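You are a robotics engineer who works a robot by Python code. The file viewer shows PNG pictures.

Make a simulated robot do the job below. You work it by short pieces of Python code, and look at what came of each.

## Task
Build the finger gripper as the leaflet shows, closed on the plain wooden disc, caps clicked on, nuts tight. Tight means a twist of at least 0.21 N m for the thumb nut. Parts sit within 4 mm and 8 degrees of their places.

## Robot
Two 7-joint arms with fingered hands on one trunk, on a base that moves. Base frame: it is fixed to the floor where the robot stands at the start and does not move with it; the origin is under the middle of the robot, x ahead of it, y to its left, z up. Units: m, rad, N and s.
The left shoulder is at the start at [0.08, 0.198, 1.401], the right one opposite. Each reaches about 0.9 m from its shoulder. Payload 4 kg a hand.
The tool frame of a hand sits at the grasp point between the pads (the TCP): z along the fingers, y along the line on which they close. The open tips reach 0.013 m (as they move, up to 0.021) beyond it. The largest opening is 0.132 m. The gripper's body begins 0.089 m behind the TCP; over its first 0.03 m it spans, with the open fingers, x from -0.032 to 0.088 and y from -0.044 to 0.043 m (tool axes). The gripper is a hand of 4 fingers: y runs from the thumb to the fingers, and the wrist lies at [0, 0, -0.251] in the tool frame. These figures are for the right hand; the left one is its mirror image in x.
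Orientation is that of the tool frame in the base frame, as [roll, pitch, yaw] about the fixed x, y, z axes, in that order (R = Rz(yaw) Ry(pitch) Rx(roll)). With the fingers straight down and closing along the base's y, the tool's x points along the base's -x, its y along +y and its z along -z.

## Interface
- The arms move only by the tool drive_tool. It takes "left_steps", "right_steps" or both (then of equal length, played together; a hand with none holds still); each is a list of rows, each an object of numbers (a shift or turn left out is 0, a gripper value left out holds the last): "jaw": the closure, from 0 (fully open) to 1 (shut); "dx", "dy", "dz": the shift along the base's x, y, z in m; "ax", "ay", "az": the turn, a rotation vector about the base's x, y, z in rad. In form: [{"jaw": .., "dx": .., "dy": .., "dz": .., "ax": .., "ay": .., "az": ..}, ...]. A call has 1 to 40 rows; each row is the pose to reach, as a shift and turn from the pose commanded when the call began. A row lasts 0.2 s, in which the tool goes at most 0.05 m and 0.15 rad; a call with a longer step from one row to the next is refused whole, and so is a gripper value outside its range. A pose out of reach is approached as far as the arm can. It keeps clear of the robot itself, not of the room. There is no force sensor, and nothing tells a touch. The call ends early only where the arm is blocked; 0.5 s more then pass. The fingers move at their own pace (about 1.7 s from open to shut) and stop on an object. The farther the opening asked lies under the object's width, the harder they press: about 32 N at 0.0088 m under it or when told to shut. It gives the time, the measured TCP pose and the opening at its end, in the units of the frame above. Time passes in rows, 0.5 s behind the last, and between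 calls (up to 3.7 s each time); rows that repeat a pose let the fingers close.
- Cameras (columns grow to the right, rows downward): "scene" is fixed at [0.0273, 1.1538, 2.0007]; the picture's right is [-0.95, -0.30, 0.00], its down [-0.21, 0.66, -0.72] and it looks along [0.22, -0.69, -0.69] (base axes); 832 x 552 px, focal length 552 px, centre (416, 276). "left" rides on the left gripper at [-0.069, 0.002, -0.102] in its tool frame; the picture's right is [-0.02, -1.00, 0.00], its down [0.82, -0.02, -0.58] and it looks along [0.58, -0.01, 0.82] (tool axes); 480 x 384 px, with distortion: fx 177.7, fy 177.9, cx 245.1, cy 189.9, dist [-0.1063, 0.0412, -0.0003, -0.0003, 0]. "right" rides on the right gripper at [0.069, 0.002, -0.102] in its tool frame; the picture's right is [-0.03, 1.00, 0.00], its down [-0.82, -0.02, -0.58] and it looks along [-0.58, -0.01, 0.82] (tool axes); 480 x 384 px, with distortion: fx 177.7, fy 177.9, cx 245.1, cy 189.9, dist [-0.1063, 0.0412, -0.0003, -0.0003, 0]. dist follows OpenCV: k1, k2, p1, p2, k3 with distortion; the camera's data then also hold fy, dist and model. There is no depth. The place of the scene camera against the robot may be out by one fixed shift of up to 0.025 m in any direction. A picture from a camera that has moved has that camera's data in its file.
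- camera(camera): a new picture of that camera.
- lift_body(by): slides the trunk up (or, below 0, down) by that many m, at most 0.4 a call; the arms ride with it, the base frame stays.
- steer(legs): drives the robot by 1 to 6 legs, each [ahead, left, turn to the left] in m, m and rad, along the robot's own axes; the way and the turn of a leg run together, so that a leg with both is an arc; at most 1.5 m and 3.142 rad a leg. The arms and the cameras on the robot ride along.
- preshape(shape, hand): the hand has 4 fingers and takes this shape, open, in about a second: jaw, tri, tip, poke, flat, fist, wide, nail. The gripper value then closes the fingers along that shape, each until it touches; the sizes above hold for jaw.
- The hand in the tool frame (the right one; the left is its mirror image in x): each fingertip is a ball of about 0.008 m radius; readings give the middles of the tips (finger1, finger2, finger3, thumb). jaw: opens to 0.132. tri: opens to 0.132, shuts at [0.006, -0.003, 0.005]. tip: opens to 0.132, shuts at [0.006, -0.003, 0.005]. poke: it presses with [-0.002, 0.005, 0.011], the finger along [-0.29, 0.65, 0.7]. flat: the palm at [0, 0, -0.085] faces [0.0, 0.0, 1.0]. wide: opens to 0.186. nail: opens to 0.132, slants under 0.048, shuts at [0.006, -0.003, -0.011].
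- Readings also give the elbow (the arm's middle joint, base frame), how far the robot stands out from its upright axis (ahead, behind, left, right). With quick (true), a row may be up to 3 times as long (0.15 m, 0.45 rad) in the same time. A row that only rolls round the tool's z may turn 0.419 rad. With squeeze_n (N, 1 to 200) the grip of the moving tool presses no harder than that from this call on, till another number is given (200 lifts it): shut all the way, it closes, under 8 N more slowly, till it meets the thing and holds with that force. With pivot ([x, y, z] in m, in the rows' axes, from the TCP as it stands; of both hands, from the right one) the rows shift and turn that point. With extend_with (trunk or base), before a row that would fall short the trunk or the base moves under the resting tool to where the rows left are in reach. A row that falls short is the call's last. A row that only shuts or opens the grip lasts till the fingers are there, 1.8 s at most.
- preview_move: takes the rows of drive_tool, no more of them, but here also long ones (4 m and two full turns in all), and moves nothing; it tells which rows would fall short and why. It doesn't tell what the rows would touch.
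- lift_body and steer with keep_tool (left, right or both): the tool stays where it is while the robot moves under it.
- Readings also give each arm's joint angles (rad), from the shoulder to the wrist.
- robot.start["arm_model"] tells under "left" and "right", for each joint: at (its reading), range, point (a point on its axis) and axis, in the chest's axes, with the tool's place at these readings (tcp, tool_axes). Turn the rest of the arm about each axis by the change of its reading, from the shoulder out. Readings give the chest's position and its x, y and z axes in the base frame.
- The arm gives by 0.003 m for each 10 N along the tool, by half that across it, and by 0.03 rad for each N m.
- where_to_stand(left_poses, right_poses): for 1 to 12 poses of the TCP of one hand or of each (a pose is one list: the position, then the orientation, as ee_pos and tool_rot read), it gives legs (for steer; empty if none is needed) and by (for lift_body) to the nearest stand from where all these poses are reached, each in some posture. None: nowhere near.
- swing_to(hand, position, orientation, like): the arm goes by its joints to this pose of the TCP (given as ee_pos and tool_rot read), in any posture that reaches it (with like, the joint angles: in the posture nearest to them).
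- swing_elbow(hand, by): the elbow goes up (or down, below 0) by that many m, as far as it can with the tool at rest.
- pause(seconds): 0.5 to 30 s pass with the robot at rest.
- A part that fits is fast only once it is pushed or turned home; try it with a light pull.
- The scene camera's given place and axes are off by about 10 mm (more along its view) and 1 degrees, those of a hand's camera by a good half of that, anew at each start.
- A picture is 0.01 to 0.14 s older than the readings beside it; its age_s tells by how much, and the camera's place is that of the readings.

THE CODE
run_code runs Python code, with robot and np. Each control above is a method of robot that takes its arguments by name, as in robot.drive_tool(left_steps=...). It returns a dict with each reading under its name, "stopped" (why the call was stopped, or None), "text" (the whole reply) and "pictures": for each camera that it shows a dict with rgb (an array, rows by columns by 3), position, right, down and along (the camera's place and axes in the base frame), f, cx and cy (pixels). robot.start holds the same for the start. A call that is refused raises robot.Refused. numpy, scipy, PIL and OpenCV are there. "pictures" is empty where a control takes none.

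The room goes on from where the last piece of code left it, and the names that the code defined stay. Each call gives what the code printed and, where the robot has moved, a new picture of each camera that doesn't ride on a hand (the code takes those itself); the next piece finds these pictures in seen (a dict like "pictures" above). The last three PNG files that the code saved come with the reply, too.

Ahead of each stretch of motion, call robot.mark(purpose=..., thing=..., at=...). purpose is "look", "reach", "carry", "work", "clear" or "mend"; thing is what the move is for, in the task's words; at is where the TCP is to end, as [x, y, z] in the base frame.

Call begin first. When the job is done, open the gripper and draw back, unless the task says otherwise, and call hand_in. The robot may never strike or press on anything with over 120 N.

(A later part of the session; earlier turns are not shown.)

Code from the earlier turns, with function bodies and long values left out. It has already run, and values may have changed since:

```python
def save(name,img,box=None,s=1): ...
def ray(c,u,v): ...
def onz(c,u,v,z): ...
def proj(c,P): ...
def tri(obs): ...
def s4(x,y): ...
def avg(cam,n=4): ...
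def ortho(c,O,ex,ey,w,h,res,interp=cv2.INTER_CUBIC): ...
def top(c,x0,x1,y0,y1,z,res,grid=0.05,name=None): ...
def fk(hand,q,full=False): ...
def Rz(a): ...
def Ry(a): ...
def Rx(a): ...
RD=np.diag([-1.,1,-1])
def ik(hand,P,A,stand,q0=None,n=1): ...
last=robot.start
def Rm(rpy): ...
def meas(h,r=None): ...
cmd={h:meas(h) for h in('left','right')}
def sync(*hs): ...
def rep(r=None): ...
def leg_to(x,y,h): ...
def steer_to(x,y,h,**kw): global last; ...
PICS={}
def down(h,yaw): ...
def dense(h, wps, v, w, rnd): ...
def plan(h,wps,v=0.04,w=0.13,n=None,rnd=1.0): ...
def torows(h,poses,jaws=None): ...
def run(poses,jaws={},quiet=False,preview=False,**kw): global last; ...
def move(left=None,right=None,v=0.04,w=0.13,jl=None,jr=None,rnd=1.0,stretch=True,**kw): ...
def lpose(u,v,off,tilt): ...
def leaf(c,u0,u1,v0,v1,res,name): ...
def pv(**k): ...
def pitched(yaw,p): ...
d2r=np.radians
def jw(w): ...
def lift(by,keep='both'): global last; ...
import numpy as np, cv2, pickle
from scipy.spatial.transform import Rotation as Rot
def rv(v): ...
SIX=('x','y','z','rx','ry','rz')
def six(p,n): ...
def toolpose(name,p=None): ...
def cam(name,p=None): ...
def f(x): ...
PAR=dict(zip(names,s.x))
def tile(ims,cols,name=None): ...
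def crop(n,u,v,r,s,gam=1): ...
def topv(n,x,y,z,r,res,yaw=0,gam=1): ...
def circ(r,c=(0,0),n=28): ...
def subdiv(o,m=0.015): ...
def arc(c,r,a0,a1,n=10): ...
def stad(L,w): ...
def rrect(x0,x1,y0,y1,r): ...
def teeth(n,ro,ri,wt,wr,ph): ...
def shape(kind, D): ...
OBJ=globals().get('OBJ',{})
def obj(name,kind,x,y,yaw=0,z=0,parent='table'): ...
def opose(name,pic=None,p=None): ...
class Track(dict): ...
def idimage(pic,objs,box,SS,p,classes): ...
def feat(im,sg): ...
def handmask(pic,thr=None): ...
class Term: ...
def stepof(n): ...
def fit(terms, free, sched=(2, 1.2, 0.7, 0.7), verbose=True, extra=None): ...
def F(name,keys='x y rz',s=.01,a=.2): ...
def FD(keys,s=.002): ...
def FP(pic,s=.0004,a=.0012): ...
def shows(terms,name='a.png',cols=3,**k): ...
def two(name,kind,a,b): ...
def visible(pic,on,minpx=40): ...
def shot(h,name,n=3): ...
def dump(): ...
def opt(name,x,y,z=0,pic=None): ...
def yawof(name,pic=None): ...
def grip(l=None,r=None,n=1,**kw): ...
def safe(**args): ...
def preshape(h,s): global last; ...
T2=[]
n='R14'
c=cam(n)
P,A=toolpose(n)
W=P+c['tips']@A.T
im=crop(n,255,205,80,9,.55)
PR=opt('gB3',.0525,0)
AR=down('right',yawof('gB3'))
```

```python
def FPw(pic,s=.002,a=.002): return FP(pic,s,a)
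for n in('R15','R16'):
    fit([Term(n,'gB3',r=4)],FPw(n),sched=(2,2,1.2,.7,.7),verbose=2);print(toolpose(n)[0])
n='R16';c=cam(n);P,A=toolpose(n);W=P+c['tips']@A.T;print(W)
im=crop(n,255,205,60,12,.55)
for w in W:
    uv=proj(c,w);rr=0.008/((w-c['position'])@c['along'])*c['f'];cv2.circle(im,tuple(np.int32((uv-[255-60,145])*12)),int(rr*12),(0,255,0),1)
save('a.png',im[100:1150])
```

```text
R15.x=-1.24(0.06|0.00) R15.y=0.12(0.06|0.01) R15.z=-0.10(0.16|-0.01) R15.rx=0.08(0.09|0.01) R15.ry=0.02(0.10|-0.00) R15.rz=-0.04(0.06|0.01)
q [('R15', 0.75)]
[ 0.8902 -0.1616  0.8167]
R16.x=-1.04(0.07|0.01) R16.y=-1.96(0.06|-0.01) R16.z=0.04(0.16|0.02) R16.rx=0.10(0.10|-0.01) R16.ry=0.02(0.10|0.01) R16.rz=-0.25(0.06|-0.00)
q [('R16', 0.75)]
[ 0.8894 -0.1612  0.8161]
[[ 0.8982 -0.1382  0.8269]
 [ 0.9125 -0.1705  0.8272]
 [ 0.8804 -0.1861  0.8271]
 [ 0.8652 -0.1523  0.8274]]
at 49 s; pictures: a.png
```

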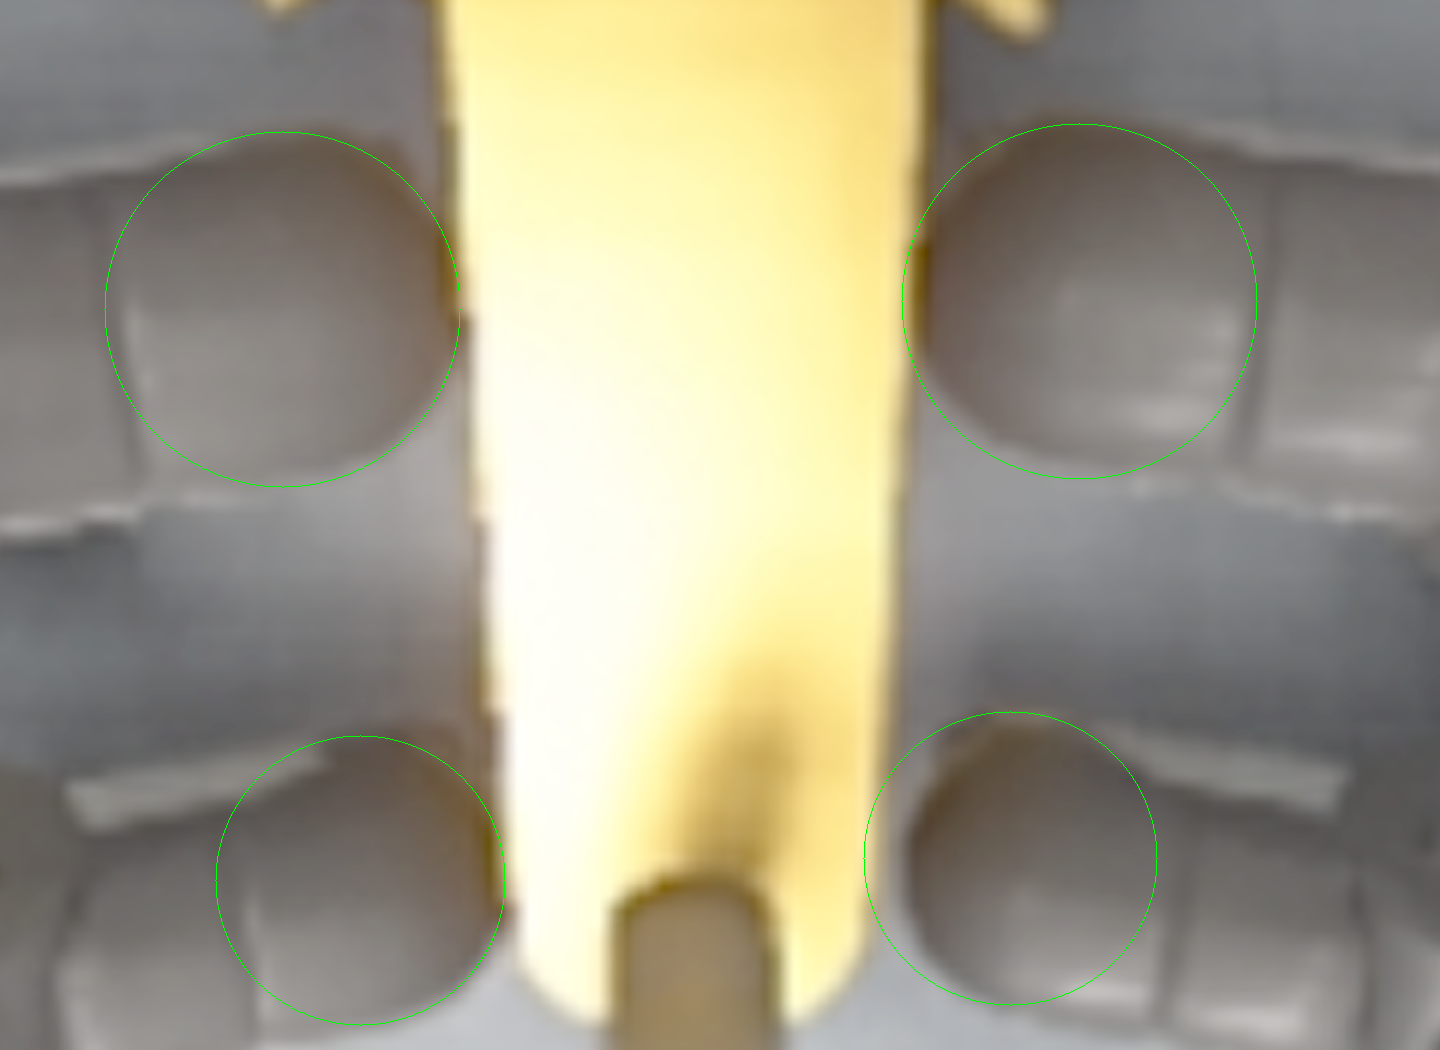

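```python
move(right=[(cmd['right'][0]+[0,0,-.0035],None,.004)],jr=jw(.028))
print(last['right_fingertips'])
shot('right','R17')
grip(r=1,n=3,squeeze_n=5)
print(last['right_fingertips'])
shot('right','R18')
for n in('R17','R18'):
    fit([Term(n,'gB3',r=4)],FPw(n),sched=(2,2,1.2,.7,.7),verbose=0);print(toolpose(n)[0])
def tipview(n,r=50,s=7,v0=200):
    c=cam(n);P,A=toolpose(n);W=P+c['tips']@A.T;u0=255 if c['hand']=='right' else 250
    im=crop(n,u0,v0,r,s,.55)
    for w in W:
        uv=proj(c,w);rr=0.008/((w-c['position'])@c['along'])*c['f'];cv2.circle(im,tuple(np.int32((uv-[u0-r,v0-r])*s)),int(rr*s),(0,255,0),1)
    return im
tile([tipview('R17'),tipview('R18')],2,'a.png')
```

```text
t 49.7 stopped None base [0.383, 0.2218, 0.209] chest z 1.3549
  left [0.9747 0.5749 0.8939] rot [3.141, -0.003, -0.195] w 0.0341 err mm [-2.   0.1  2.1] deg [-0.07 -0.16 -0.05] q [0.052, 0.709, 0.183, 0.785, 0.695, -2.061, -1.328]
  right [ 0.8908 -0.1615  0.8161] rot [-3.142, 0.001, 1.997] w 0.0328 err mm [ 1.7 -0.1  2.6] deg [-0.04 -0.04  0.28] q [0.689, -0.012, 0.672, 1.002, 2.457, 2.042, 1.548]
[[0.0185, 0.0259, -0.0124], [-0.0178, 0.0234, -0.0117], [-0.0186, -0.0227, -0.0116], [0.0179, -0.0248, -0.012]]
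t 50.8 stopped None base [0.3829, 0.2218, 0.209] chest z 1.3549
  left [0.9749 0.5747 0.8939] rot [3.141, -0.003, -0.195] w 0.0341 err mm [-1.8 -0.1  2.1] deg [-0.07 -0.16 -0.05] q [0.052, 0.709, 0.183, 0.785, 0.695, -2.061, -1.328]
  right [ 0.8904 -0.1608  0.8143] rot [-3.141, 0.001, 1.996] w 0.0224 err mm [1.3 0.6 0.8] deg [-0.07  0.01  0.23] q [0.689, -0.012, 0.67, 1.002, 2.459, 2.039, 1.548]
[[0.0179, 0.0186, -0.0127], [-0.0181, 0.0169, -0.0128], [-0.0173, -0.0172, -0.0132], [0.0183, -0.0163, -0.0129]]
[ 0.8899 -0.1617  0.816 ]
[ 0.8888 -0.1619  0.8144]
at 51 s; pictures: scene, a.png
```

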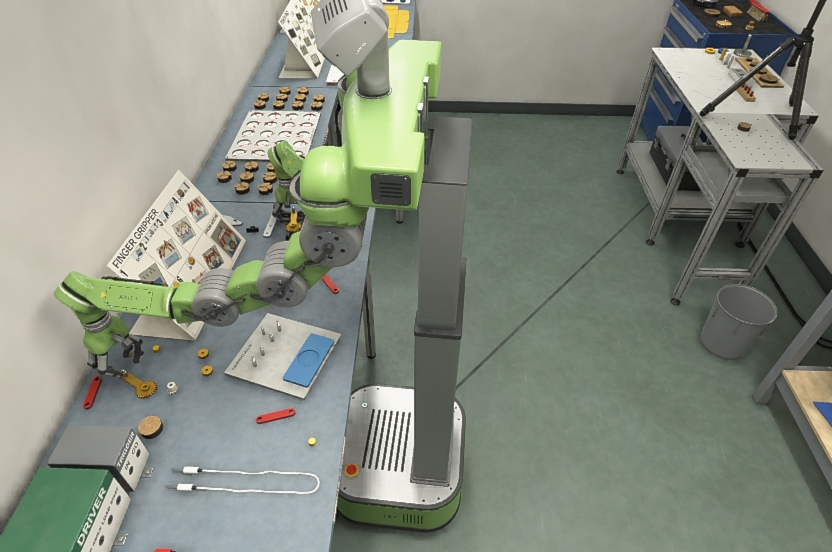

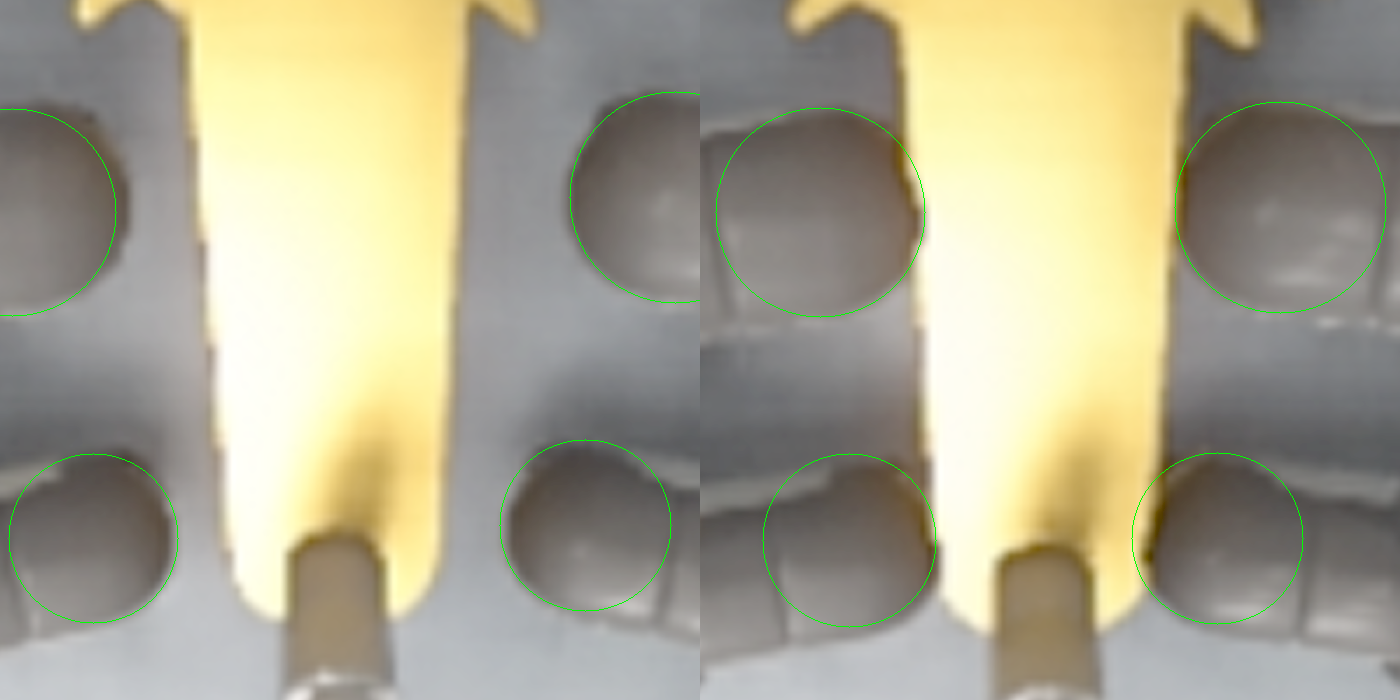

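```python
robot.mark(purpose='carry',thing='gear arm',at=[0.889,-0.161,0.83])
grip(r=1,n=2,squeeze_n=10);print(last['right_fingertips'])
shot('right','R19')
move(right=[(cmd['right'][0]+[0,0,.014],None,.005)])
print(last['right_fingertips'])
shot('right','R20')
def inhand(new,src,pic,h):
    t,R=opose(src,pic);P,A=toolpose(pic);A=A@RD;e=Rot.from_matrix(A.T@R).as_euler('xyz');OBJ[new]=(OBJ[src][0],h)
    for k,v in zip(SIX,np.r_[A.T@(t-P),e]):PAR[new+'.'+k]=float(v)
inhand('gBh','gB3','R18','right');print(six(PAR,'gBh'))
t=Term('R20','gBh',r=8);fit([t],F('gBh','x y z rx ry rz'),sched=(3,3,2,2,2,1.2,1.2,.7,.7))
tile([tipview('R19'),tipview('R20'),t.show(size=700)],3,'a.png')
```

```text
t 51.4 stopped None base [0.383, 0.2218, 0.209] chest z 1.3549
  left [0.9748 0.5747 0.894 ] rot [3.141, -0.003, -0.195] w 0.0341 err mm [-1.9 -0.1  2.2] deg [-0.07 -0.16 -0.05] q [0.052, 0.709, 0.185, 0.785, 0.696, -2.061, -1.328]
  right [ 0.8903 -0.1608  0.8145] rot [-3.141, 0.001, 1.998] w 0.0195 err mm [1.2 0.6 1. ] deg [-0.07  0.01  0.34] q [0.689, -0.012, 0.67, 1.004, 2.459, 2.039, 1.548]
[[0.0186, 0.0164, -0.0128], [-0.0184, 0.0163, -0.0128], [-0.0177, -0.0146, -0.0133], [0.0182, -0.0151, -0.0127]]
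t 52.6 stopped None base [0.383, 0.2218, 0.209] chest z 1.3542
  left [0.9754 0.5743 0.8939] rot [-3.141, -0.003, -0.195] w 0.0341 err mm [-1.3 -0.5  2.1] deg [ 0.   -0.18 -0.05] q [0.052, 0.705, 0.187, 0.789, 0.696, -2.065, -1.326]
  right [ 0.8915 -0.1618  0.8268] rot [-3.141, 0.001, 1.996] w 0.0165 err mm [ 2.4 -0.4 -0.7] deg [-0.07  0.01  0.23] q [0.689, -0.028, 0.703, 1.016, 2.433, 2.087, 1.524]
[[0.0183, 0.0157, -0.0121], [-0.0182, 0.0162, -0.0114], [-0.0177, -0.0146, -0.0133], [0.018, -0.0143, -0.0113]]
[-0.0528  0.0005  0.0057  0.0005 -0.0005  0.0001]
gBh.x=-52.21(0.06|-0.01) gBh.y=1.33(0.05|-0.00) gBh.z=-2.97(0.18|0.01) gBh.rx=0.09(0.28|-0.05) gBh.ry=-2.89(0.21|0.07) gBh.rz=-0.56(0.07|-0.01)
q [('R20', 0.68)]
at 53 s; pictures: scene
```

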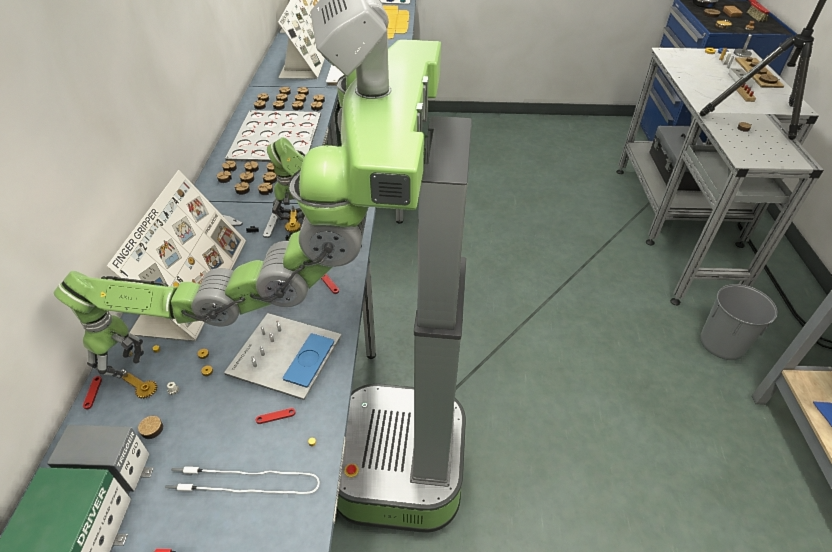

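```python
shot('right','R21')
tile([tipview('R19'),tipview('R20')],2,'a.png')
t2=Term('R21','gBh',r=5);fit([t2],F('gBh','x y z rx ry rz'),sched=(1.2,1.2,.7,.7))
tile([crop('R19',255,130,110,3.3),crop('R21',255,130,110,3.3)],2,'b.png')
```

```text
gBh.x=-52.19(0.06|-0.01) gBh.y=1.33(0.06|-0.00) gBh.z=-3.07(0.17|-0.00) gBh.rx=0.08(0.27|-0.02) gBh.ry=-2.87(0.20|0.04) gBh.rz=-0.55(0.07|-0.00)
q [('R21', 0.72)]
at 53 s; pictures: a.png, b.png
```

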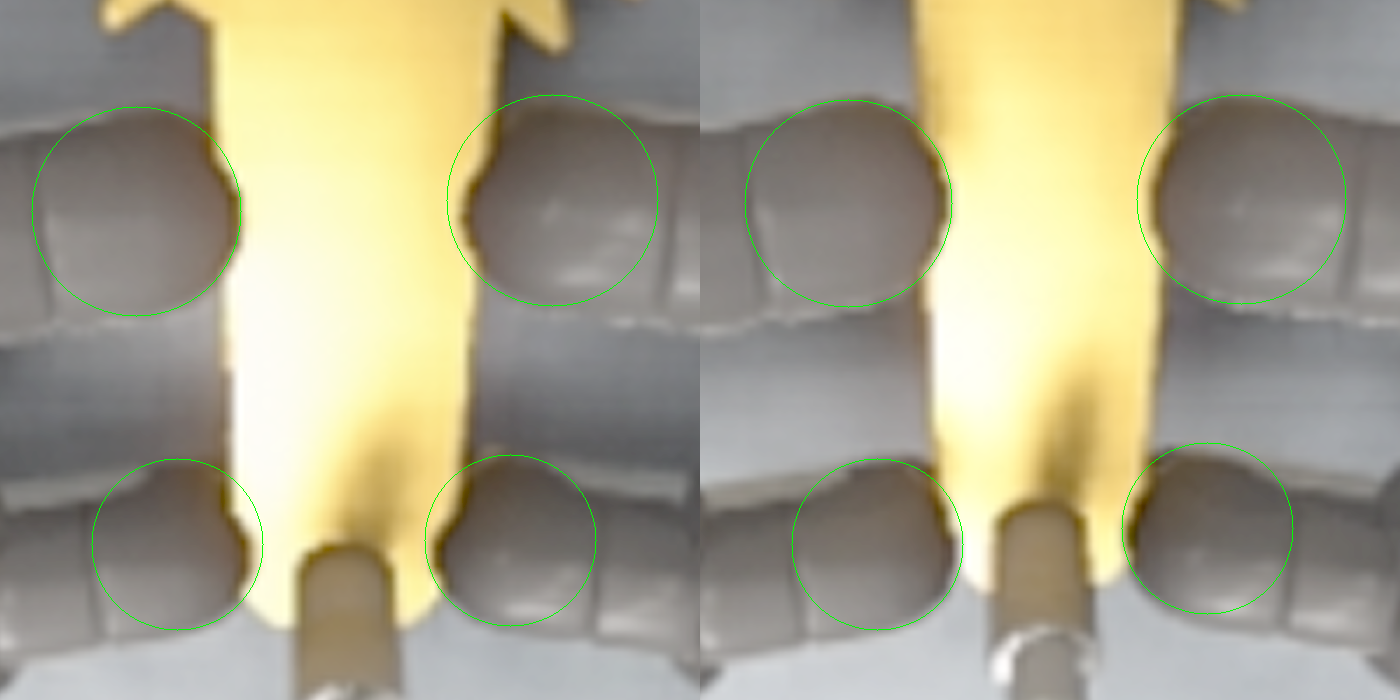

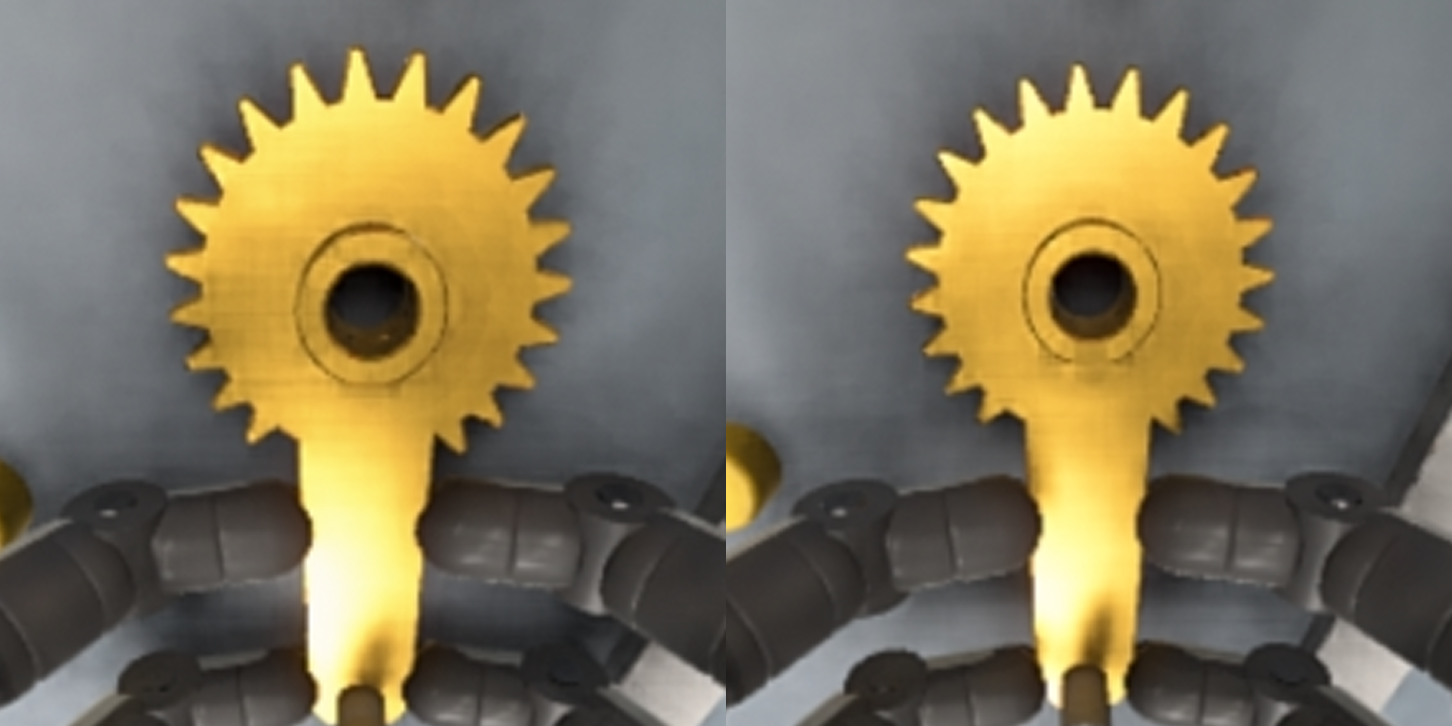

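```python
move(right=[(cmd['right'][0]+[0,0,.015],None,.005)])
print(last['right_fingertips'])
shot('right','R22')
t=Term('R22','gBh',r=10);fit([t],F('gBh','x y z rx ry rz'),sched=(4,3,3,2,2,2,1.2,1.2,.7,.7))
tile([tipview('R22'),t.show(size=700)],2,'a.png')
```

```text
t 53.9 stopped None base [0.383, 0.2218, 0.209] chest z 1.3542
  left [0.9753 0.5743 0.894 ] rot [-3.141, -0.003, -0.195] w 0.0341 err mm [-1.4 -0.5  2.2] deg [ 0.   -0.18 -0.05] q [0.052, 0.705, 0.187, 0.789, 0.696, -2.065, -1.326]
  right [ 0.8892 -0.1607  0.8411] rot [3.141, 0.0, 1.995] w 0.0165 err mm [ 0.1  0.7 -1.4] deg [ 0.01 -0.03  0.17] q [0.689, -0.049, 0.749, 1.033, 2.396, 2.149, 1.487]
[[0.0183, 0.0157, -0.0121], [-0.0182, 0.0162, -0.0114], [-0.0177, -0.0146, -0.0133], [0.018, -0.0143, -0.0113]]
gBh.x=-52.22(0.06|0.00) gBh.y=1.29(0.06|-0.01) gBh.z=-3.11(0.18|-0.01) gBh.rx=-0.28(0.26|-0.05) gBh.ry=-2.86(0.20|-0.01) gBh.rz=-0.53(0.07|-0.01)
q [('R22', 0.63)]
at 54 s; pictures: scene, a.png
```

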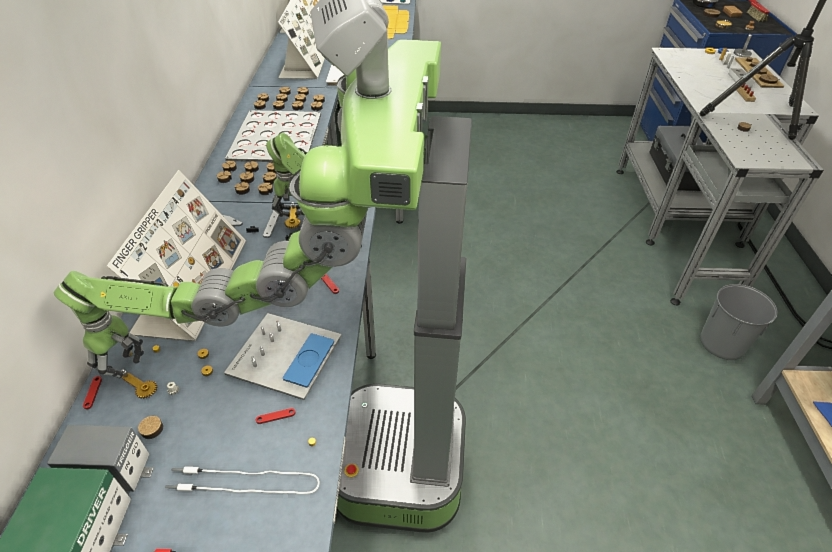

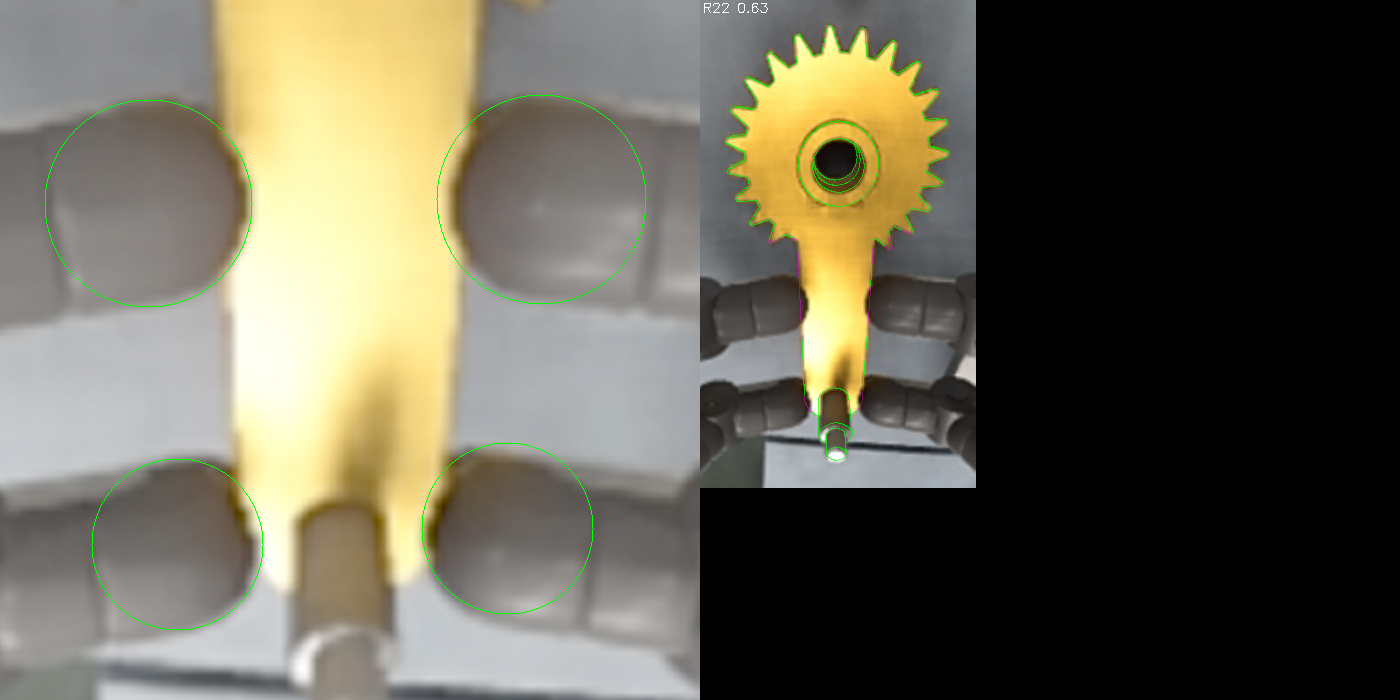

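```python
robot.mark(purpose='reach',thing='gear arm',at=[0.9726,0.5753,0.814])
preshape('left','nail')
lift(-0.03)
sync('left')
PL=opt('gA3',.052,0);PL[2]=0.8130;AL=down('left',yawof('gA3')+np.pi)
grip(l=jw(.031),quiet=True)
safe(left=[(PL+[0,0,.03],AL,.025),(PL+[0,0,.008],AL,.011),(PL,AL,.004)])
print(last['left_fingertips'])
shot('left','L13');fit([Term('L13','gA3',r=5)],FPw('L13'),sched=(2,2,1.2,.7,.7),verbose=0);print(toolpose('L13')[0],PL)
tile([tipview('L13')],1,'a.png')
```

```text
None 0.1273 [[-0.018, 0.073, 0.0055], [0.0173, 0.0743, 0.006], [0.0184, -0.0729, 0.0061], [-0.0187, -0.0732, 0.0063]]
t 55.9 stopped None base [0.383, 0.2218, 0.209] chest z 1.3248
  left [0.9765 0.5749 0.8933] rot [-3.141, -0.003, -0.195] w 0.1315 err mm [-0.2  0.1  1.5] deg [ 0.   -0.18 -0.05] q [0.054, 0.714, 0.18, 0.878, 0.78, -2.206, -1.243]
  right [ 0.8891 -0.1603  0.8413] rot [-3.141, 0.0, 1.998] w 0.0165 err mm [-0.   1.1 -1.2] deg [-0.01  0.03  0.34] q [0.689, -0.08, 0.845, 1.035, 2.33, 2.257, 1.421]
t 60.4 stopped None base [0.3829, 0.2218, 0.209] chest z 1.3257
  left [0.972  0.5732 0.8168] rot [-3.135, -0.005, -0.235] w 0.0314 err mm [-0.1 -2.2  3.8] deg [ 0.3  -0.37 -0.01] q [0.054, 0.773, 0.016, 0.756, 0.59, -1.864, -1.47]
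  right [ 0.8887 -0.1604  0.8412] rot [3.141, 0.0, 1.998] w 0.0165 err mm [-0.4  1.  -1.3] deg [ 0.01 -0.03  0.34] q [0.688, -0.077, 0.841, 1.033, 2.332, 2.253, 1.424]
[[-0.0187, 0.023, -0.0121], [0.0184, 0.0228, -0.0122], [0.0177, -0.0228, -0.0104], [-0.0182, -0.0225, -0.0109]]
[0.9712 0.5742 0.817 ] [0.9721 0.5754 0.813 ]
at 60 s; pictures: scene, a.png
```

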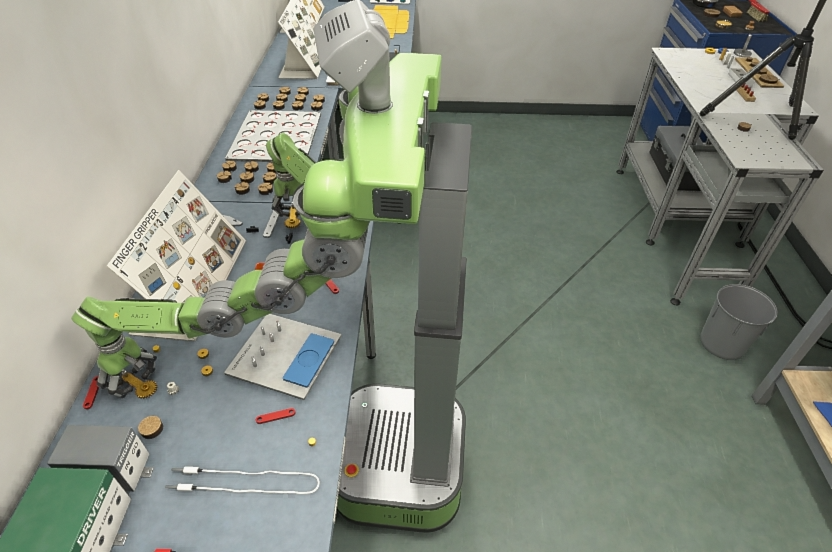

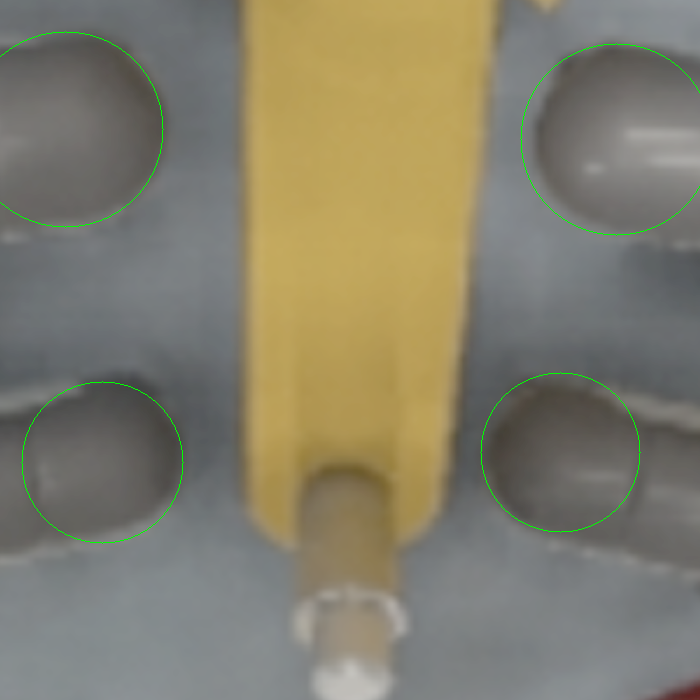

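```python
grip(l=1,n=3,squeeze_n=10,quiet=True);print(last['left_width'],last['left_fingertips'])
shot('left','L14')
robot.mark(purpose='carry',thing='gear arms',at=[0.64,0.42,0.87])
move(left=[(cmd['left'][0]+[0,0,.014],None,.005),(cmd['left'][0]+[0,0,.03],None,.008)])
print(last['left_fingertips'])
shot('left','L15')
inhand('gAh','gA3','L13','left');print(six(PAR,'gAh'));PAR['gAh.z']-=0.005
t=Term('L15','gAh',r=10);fit([t],F('gAh','x y z rx ry rz'),sched=(4,3,3,2,2,2,1.2,1.2,.7,.7))
tile([tipview('L14'),tipview('L15')],2,'a.png');shows([t],'b.png',1);dump()
```

```text
0.0188 [[-0.0173, 0.0157, -0.0114], [0.0192, 0.0158, -0.0115], [0.0173, -0.017, -0.0104], [-0.0179, -0.0174, -0.0117]]
t 63.4 stopped None base [0.3829, 0.2218, 0.209] chest z 1.325
  left [0.9705 0.5733 0.8425] rot [3.141, 0.002, -0.232] w 0.0159 err mm [-1.6 -2.1 -0.5] deg [-0.01  0.12  0.16] q [0.052, 0.726, 0.094, 0.82, 0.665, -2.009, -1.395]
  right [ 0.8896 -0.1611  0.842 ] rot [-3.138, -0.002, 1.997] w 0.0165 err mm [ 0.5  0.3 -0.5] deg [0.02 0.23 0.29] q [0.689, -0.08, 0.845, 1.035, 2.33, 2.255, 1.422]
[[-0.0186, 0.0151, -0.012], [0.0175, 0.0147, -0.012], [0.0183, -0.0162, -0.0107], [-0.0176, -0.0158, -0.0122]]
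[ 0.0514 -0.0014  0.0034 -0.0069  0.0039  3.141 ]
gAh.x=50.84(0.07|-0.03) gAh.y=-1.74(0.07|0.03) gAh.z=-8.15(0.21|0.11) gAh.rx=-0.38(0.29|-0.14) gAh.ry=-6.34(0.28|-0.36) gAh.rz=179.00(0.10|0.00)
q [('L15', 0.72)]
at 63 s; pictures: scene, a.png, b.png
```

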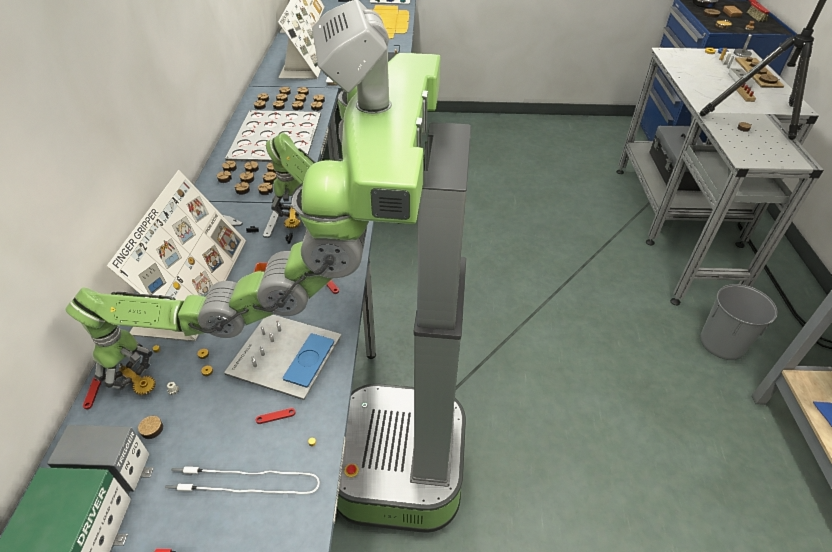

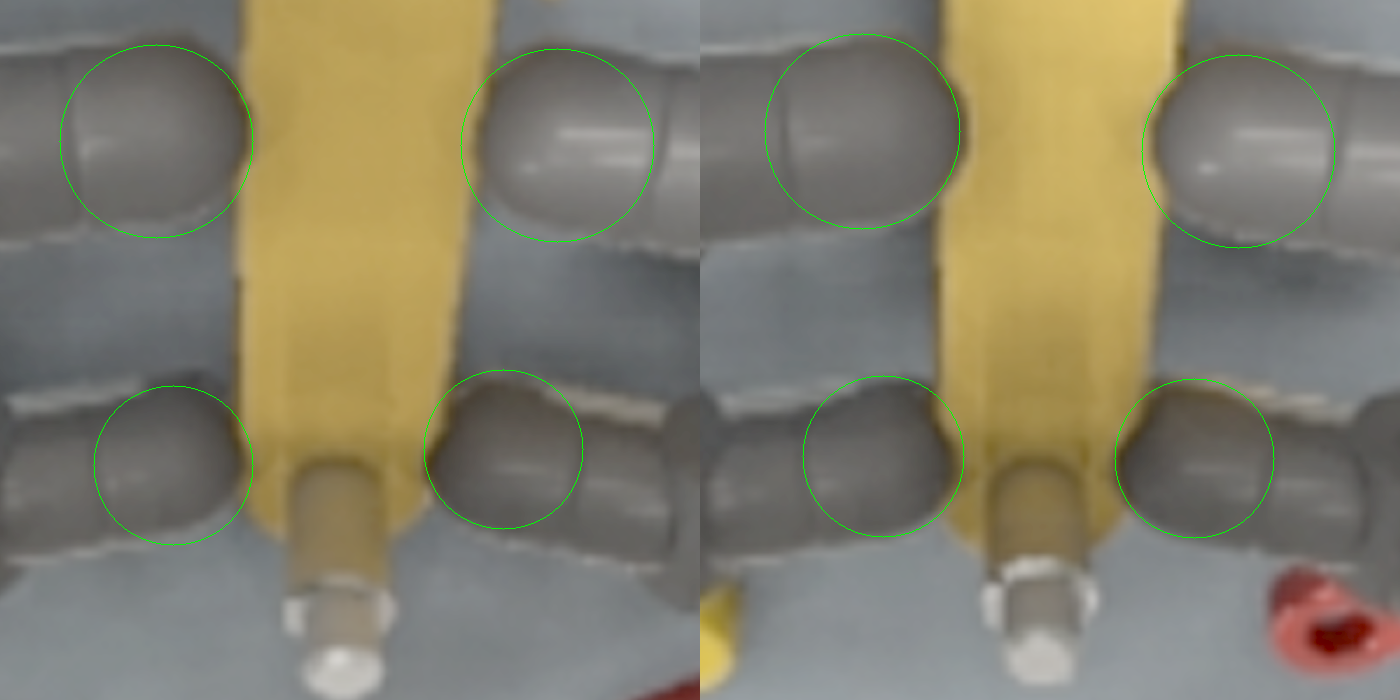

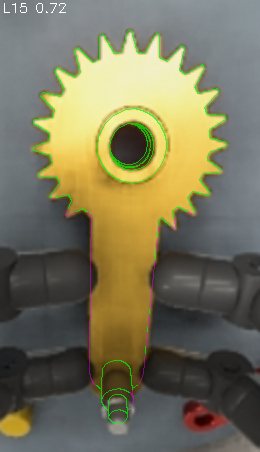

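```python
def handmask(pic,thr=None):
    im=cv2.GaussianBlur(PICS[pic]['rgb'],(0,0),.6).astype(float);mx=im.max(2);sat=mx-im.min(2);br=(im[...,2]-im[...,0])/(mx+1)
    m=((mx<(thr or 105))&(sat<0.2*mx+6)&((br<0.07)|(mx<45))).astype(np.uint8);m=cv2.morphologyEx(m,cv2.MORPH_OPEN,np.ones((5,5),np.uint8))
    n,lab=cv2.connectedComponents(m);ids=np.unique(lab[300:350,60:420]);m=np.isin(lab,ids[ids>0]).astype(np.uint8)
    return cv2.morphologyEx(m,cv2.MORPH_CLOSE,np.ones((5,5),np.uint8))
def mv(n):
    o=PICS[n]['rgb'].copy();m=handmask(n)>0;o[m]=o[m]*.6+np.array([100,0,0]);return o
tile([mv('L15'),mv('R22'),mv('L5')],3,'a.png')
t=Term('L15','gAh',r=6,dil=3);fit([t],F('gAh','x y z rx ry rz'),sched=(2,2,2,1.2,1.2,.7,.7,.7))
t2=Term('R22','gBh',r=6,dil=3);fit([t2],F('gBh','x y z rx ry rz'),sched=(2,2,2,1.2,1.2,.7,.7,.7))
shows([t,t2],'b.png',2,size=800)
```

```text
gAh.x=50.65(0.06|-0.01) gAh.y=-1.76(0.06|0.00) gAh.z=-7.53(0.20|0.07) gAh.rx=0.16(0.28|0.02) gAh.ry=-8.38(0.26|-0.13) gAh.rz=178.93(0.08|-0.01)
q [('L15', 0.74)]
gBh.x=-52.22(0.07|-0.00) gBh.y=1.32(0.05|0.01) gBh.z=-3.14(0.19|-0.00) gBh.rx=-0.02(0.26|0.12) gBh.ry=-2.77(0.20|0.00) gBh.rz=-0.52(0.07|0.00)
q [('R22', 0.63)]
at 63 s; pictures: a.png, b.png
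```

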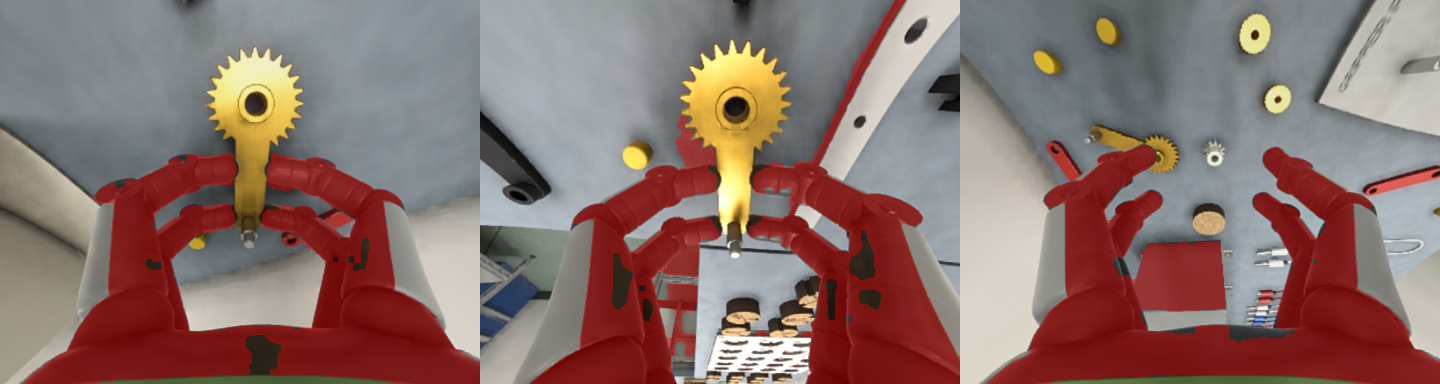

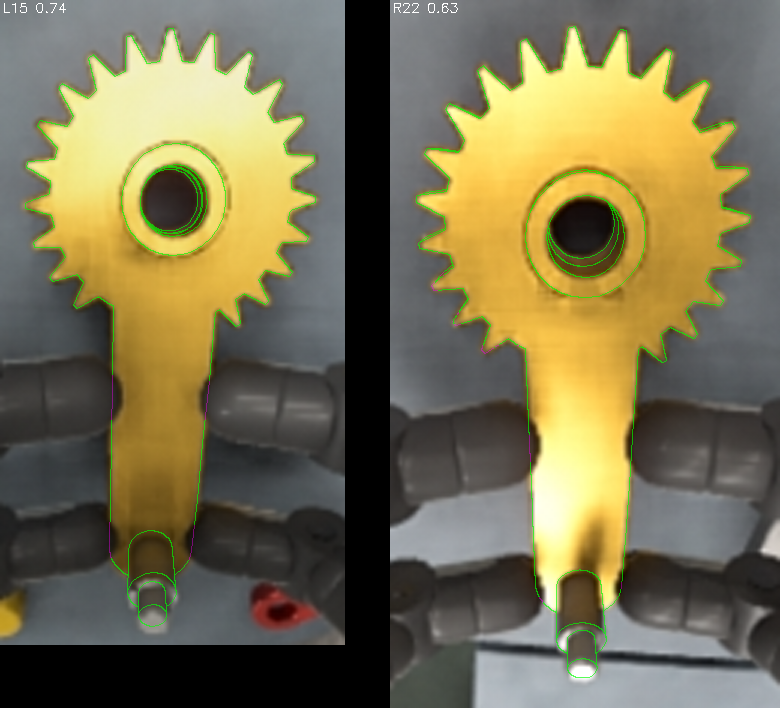

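```python
import re
def shoulder(h,st=None):
    x,y,hd=st or last['robot x, y, heading'];return np.array([x,y,0])+Rz(hd)@np.array([.08,.198 if h=='left' else -.198,0])+[0.002,0.004,0]
def minrad(h,hd,z):
    S=shoulder(h);H=last['robot x, y, heading'][2];P0,A0=cmd[h];a0=np.arctan2(*(P0-S)[1::-1])
    ps=[]
    for a in np.linspace(a0,H+hd,6)[1:]: ps.append((S+[.5*np.cos(a),.5*np.sin(a),z],Rz(a-a0)@A0))
    ds=np.arange(.48,.11,-.02)
    for d in ds: ps.append((S+[d*np.cos(a),d*np.sin(a),z],Rz(a-a0)@A0))
    t=robot.preview_move(**{h+'_steps':torows(h,ps)})['text'];m=re.search(r'row (\d+): ([^;]*)',t)
    return (round(ds[int(m.group(1))-6],2) if int(m.group(1))>5 else -1,m.group(2)[-14:]) if m else None
for z in(0.815,0.89):
    print(z,[(hd,minrad('right',hd,z)) for hd in(-1.0,-.7,-.4,-.1,.2,.5,.8)])
```

```text
0.815 [(-1.0, (np.float64(0.16), "e robot's body")), (-0.7, (np.float64(0.2), "e robot's body")), (-0.4, (np.float64(0.18), "e robot's body")), (-0.1, None), (0.2, None), (0.5, None), (0.8, (-1, ' the other arm'))]
0.89 [(-1.0, (np.float64(0.14), "e robot's body")), (-0.7, (np.float64(0.22), "e robot's body")), (-0.4, (np.float64(0.2), "e robot's body")), (-0.1, None), (0.2, None), (0.5, None), (0.8, (-1, ' the other arm'))]
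at 63 s; pictures: scene
```

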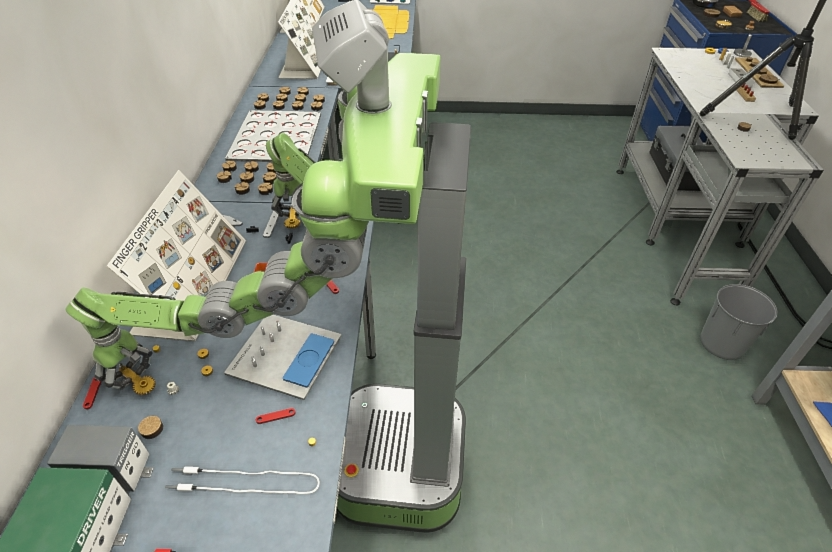

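```python
TH=d2r(23)
def hand_for(o,Pw,Rw):
    e=six(PAR,o);R=Rz(e[5])@Ry(e[4])@Rx(e[3]);Ah=Rw@R.T
    return np.array(Pw)-Ah@e[:3],Ah@RD
def Dm(k): return PAR['#'+k]
def plR(yaw): return opose('pl')[1]@Rz(yaw)
Pp=opt('pl',0,Dm('a'),0.042)
PL,AL=hand_for('gAh',Pp,plR(np.pi-TH));print(PL)
robot.mark(purpose='carry',thing='gear arms',at=[float(v) for v in PL-[0,0,.04]])
sync()
cl=cmd['left'][0];cr=cmd['right'][0]
args=dict(left=[(cl+[-.005,0,.035],down('left',d2r(-191)),.012),([0.90,0.56,0.892],down('left',d2r(-160))),([0.78,0.50,0.895],down('left',d2r(-90))),(PL+[.01,.006,.012],AL),(PL,AL,.01)],
 right=[(cr+[-.003,0,.035],down('right',d2r(-63)),.012),([0.82,-0.08,0.90],down('right',d2r(10))),([0.72,0.08,0.90],down('right',d2r(110)))],v=0.025,w=0.125,rnd=2)
safe(**args)
shot('left','L16');shot('right','R23')
tile([crop('L16',240,190,190,2),crop('R23',240,190,190,2)],2,'a.png')
```

```text
[0.6491 0.4245 0.873 ]
right hand would fall short: row 23, 25, 26, 27, 28, 29, 30, 31 (row 23: the arm would meet the robot's body; short by 0.012 m and 0.105 rad; another posture of the arm reaches the last pose; with extend_with the robot looks for a place from which the rows are in reach)
Traceback (most recent call last):
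  File "code39", line 15, in <module>
    safe(**args)
    ~~~~^^^^^^^^
  File "code22", line 18, in safe
    if 'short' in t: print(t);raise RuntimeError('preview short')
                              ^^^^^^^^^^^^^^^^^^^^^^^^^^^^^^^^^^^
RuntimeError: preview short
at 63 s; pictures: scene
```

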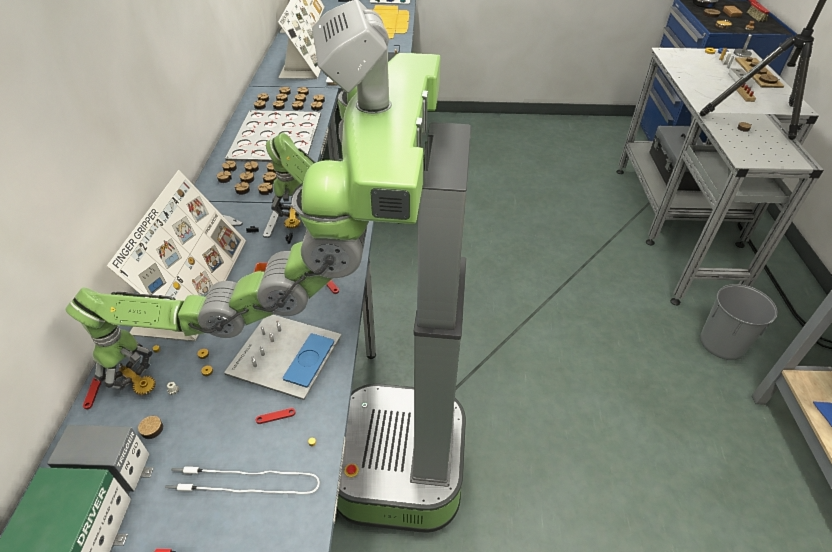

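```python
safe(left=[(cl+[0,0,.048],None)],right=[(cr+[0,0,.055],None)],v=0.013,rnd=2,quiet=True)
steer_to(0.255,0.225,0.17)
shot('left','L16');shot('right','R23')
for n,o in(('L16','gAh'),('R23','gBh')):
    fit([Term(n,o,r=6,dil=3)],F(o,'x y z rx ry rz'),sched=(2,2,1.2,1.2,.7,.7))
tile([crop('L16',240,190,190,2),crop('R23',240,190,190,2)],2,'a.png')
```

```text
t 67.1 stopped None base [0.2588, 0.2212, 0.169] chest z 1.3249
  left [0.8556 0.5582 0.8919] rot [-3.141, 0.002, -0.268] w 0.0159 err mm [0. 0. 0.] deg [0. 0. 0.] q [0.056, 0.686, 0.213, 0.873, 0.782, -2.211, -1.279]
  right [ 0.7502 -0.175   0.8962] rot [-3.14, 0.001, 1.961] w 0.0162 err mm [0. 0. 0.] deg [0. 0. 0.] q [0.688, -0.112, 1.012, 1.009, 2.19, 2.457, 1.283]
gAh.x=50.51(0.06|-0.00) gAh.y=-2.11(0.07|-0.02) gAh.z=-7.75(0.19|-0.06) gAh.rx=0.94(0.22|0.11) gAh.ry=-8.91(0.18|0.03) gAh.rz=178.78(0.09|0.00)
q [('L16', 0.56)]
gBh.x=-52.40(0.05|0.00) gBh.y=1.80(0.05|-0.01) gBh.z=-2.97(0.16|-0.04) gBh.rx=0.48(0.23|-0.01) gBh.ry=-2.17(0.17|-0.01) gBh.rz=-0.64(0.07|-0.01)
q [('R23', 0.47)]
at 67 s; pictures: scene, a.png
```

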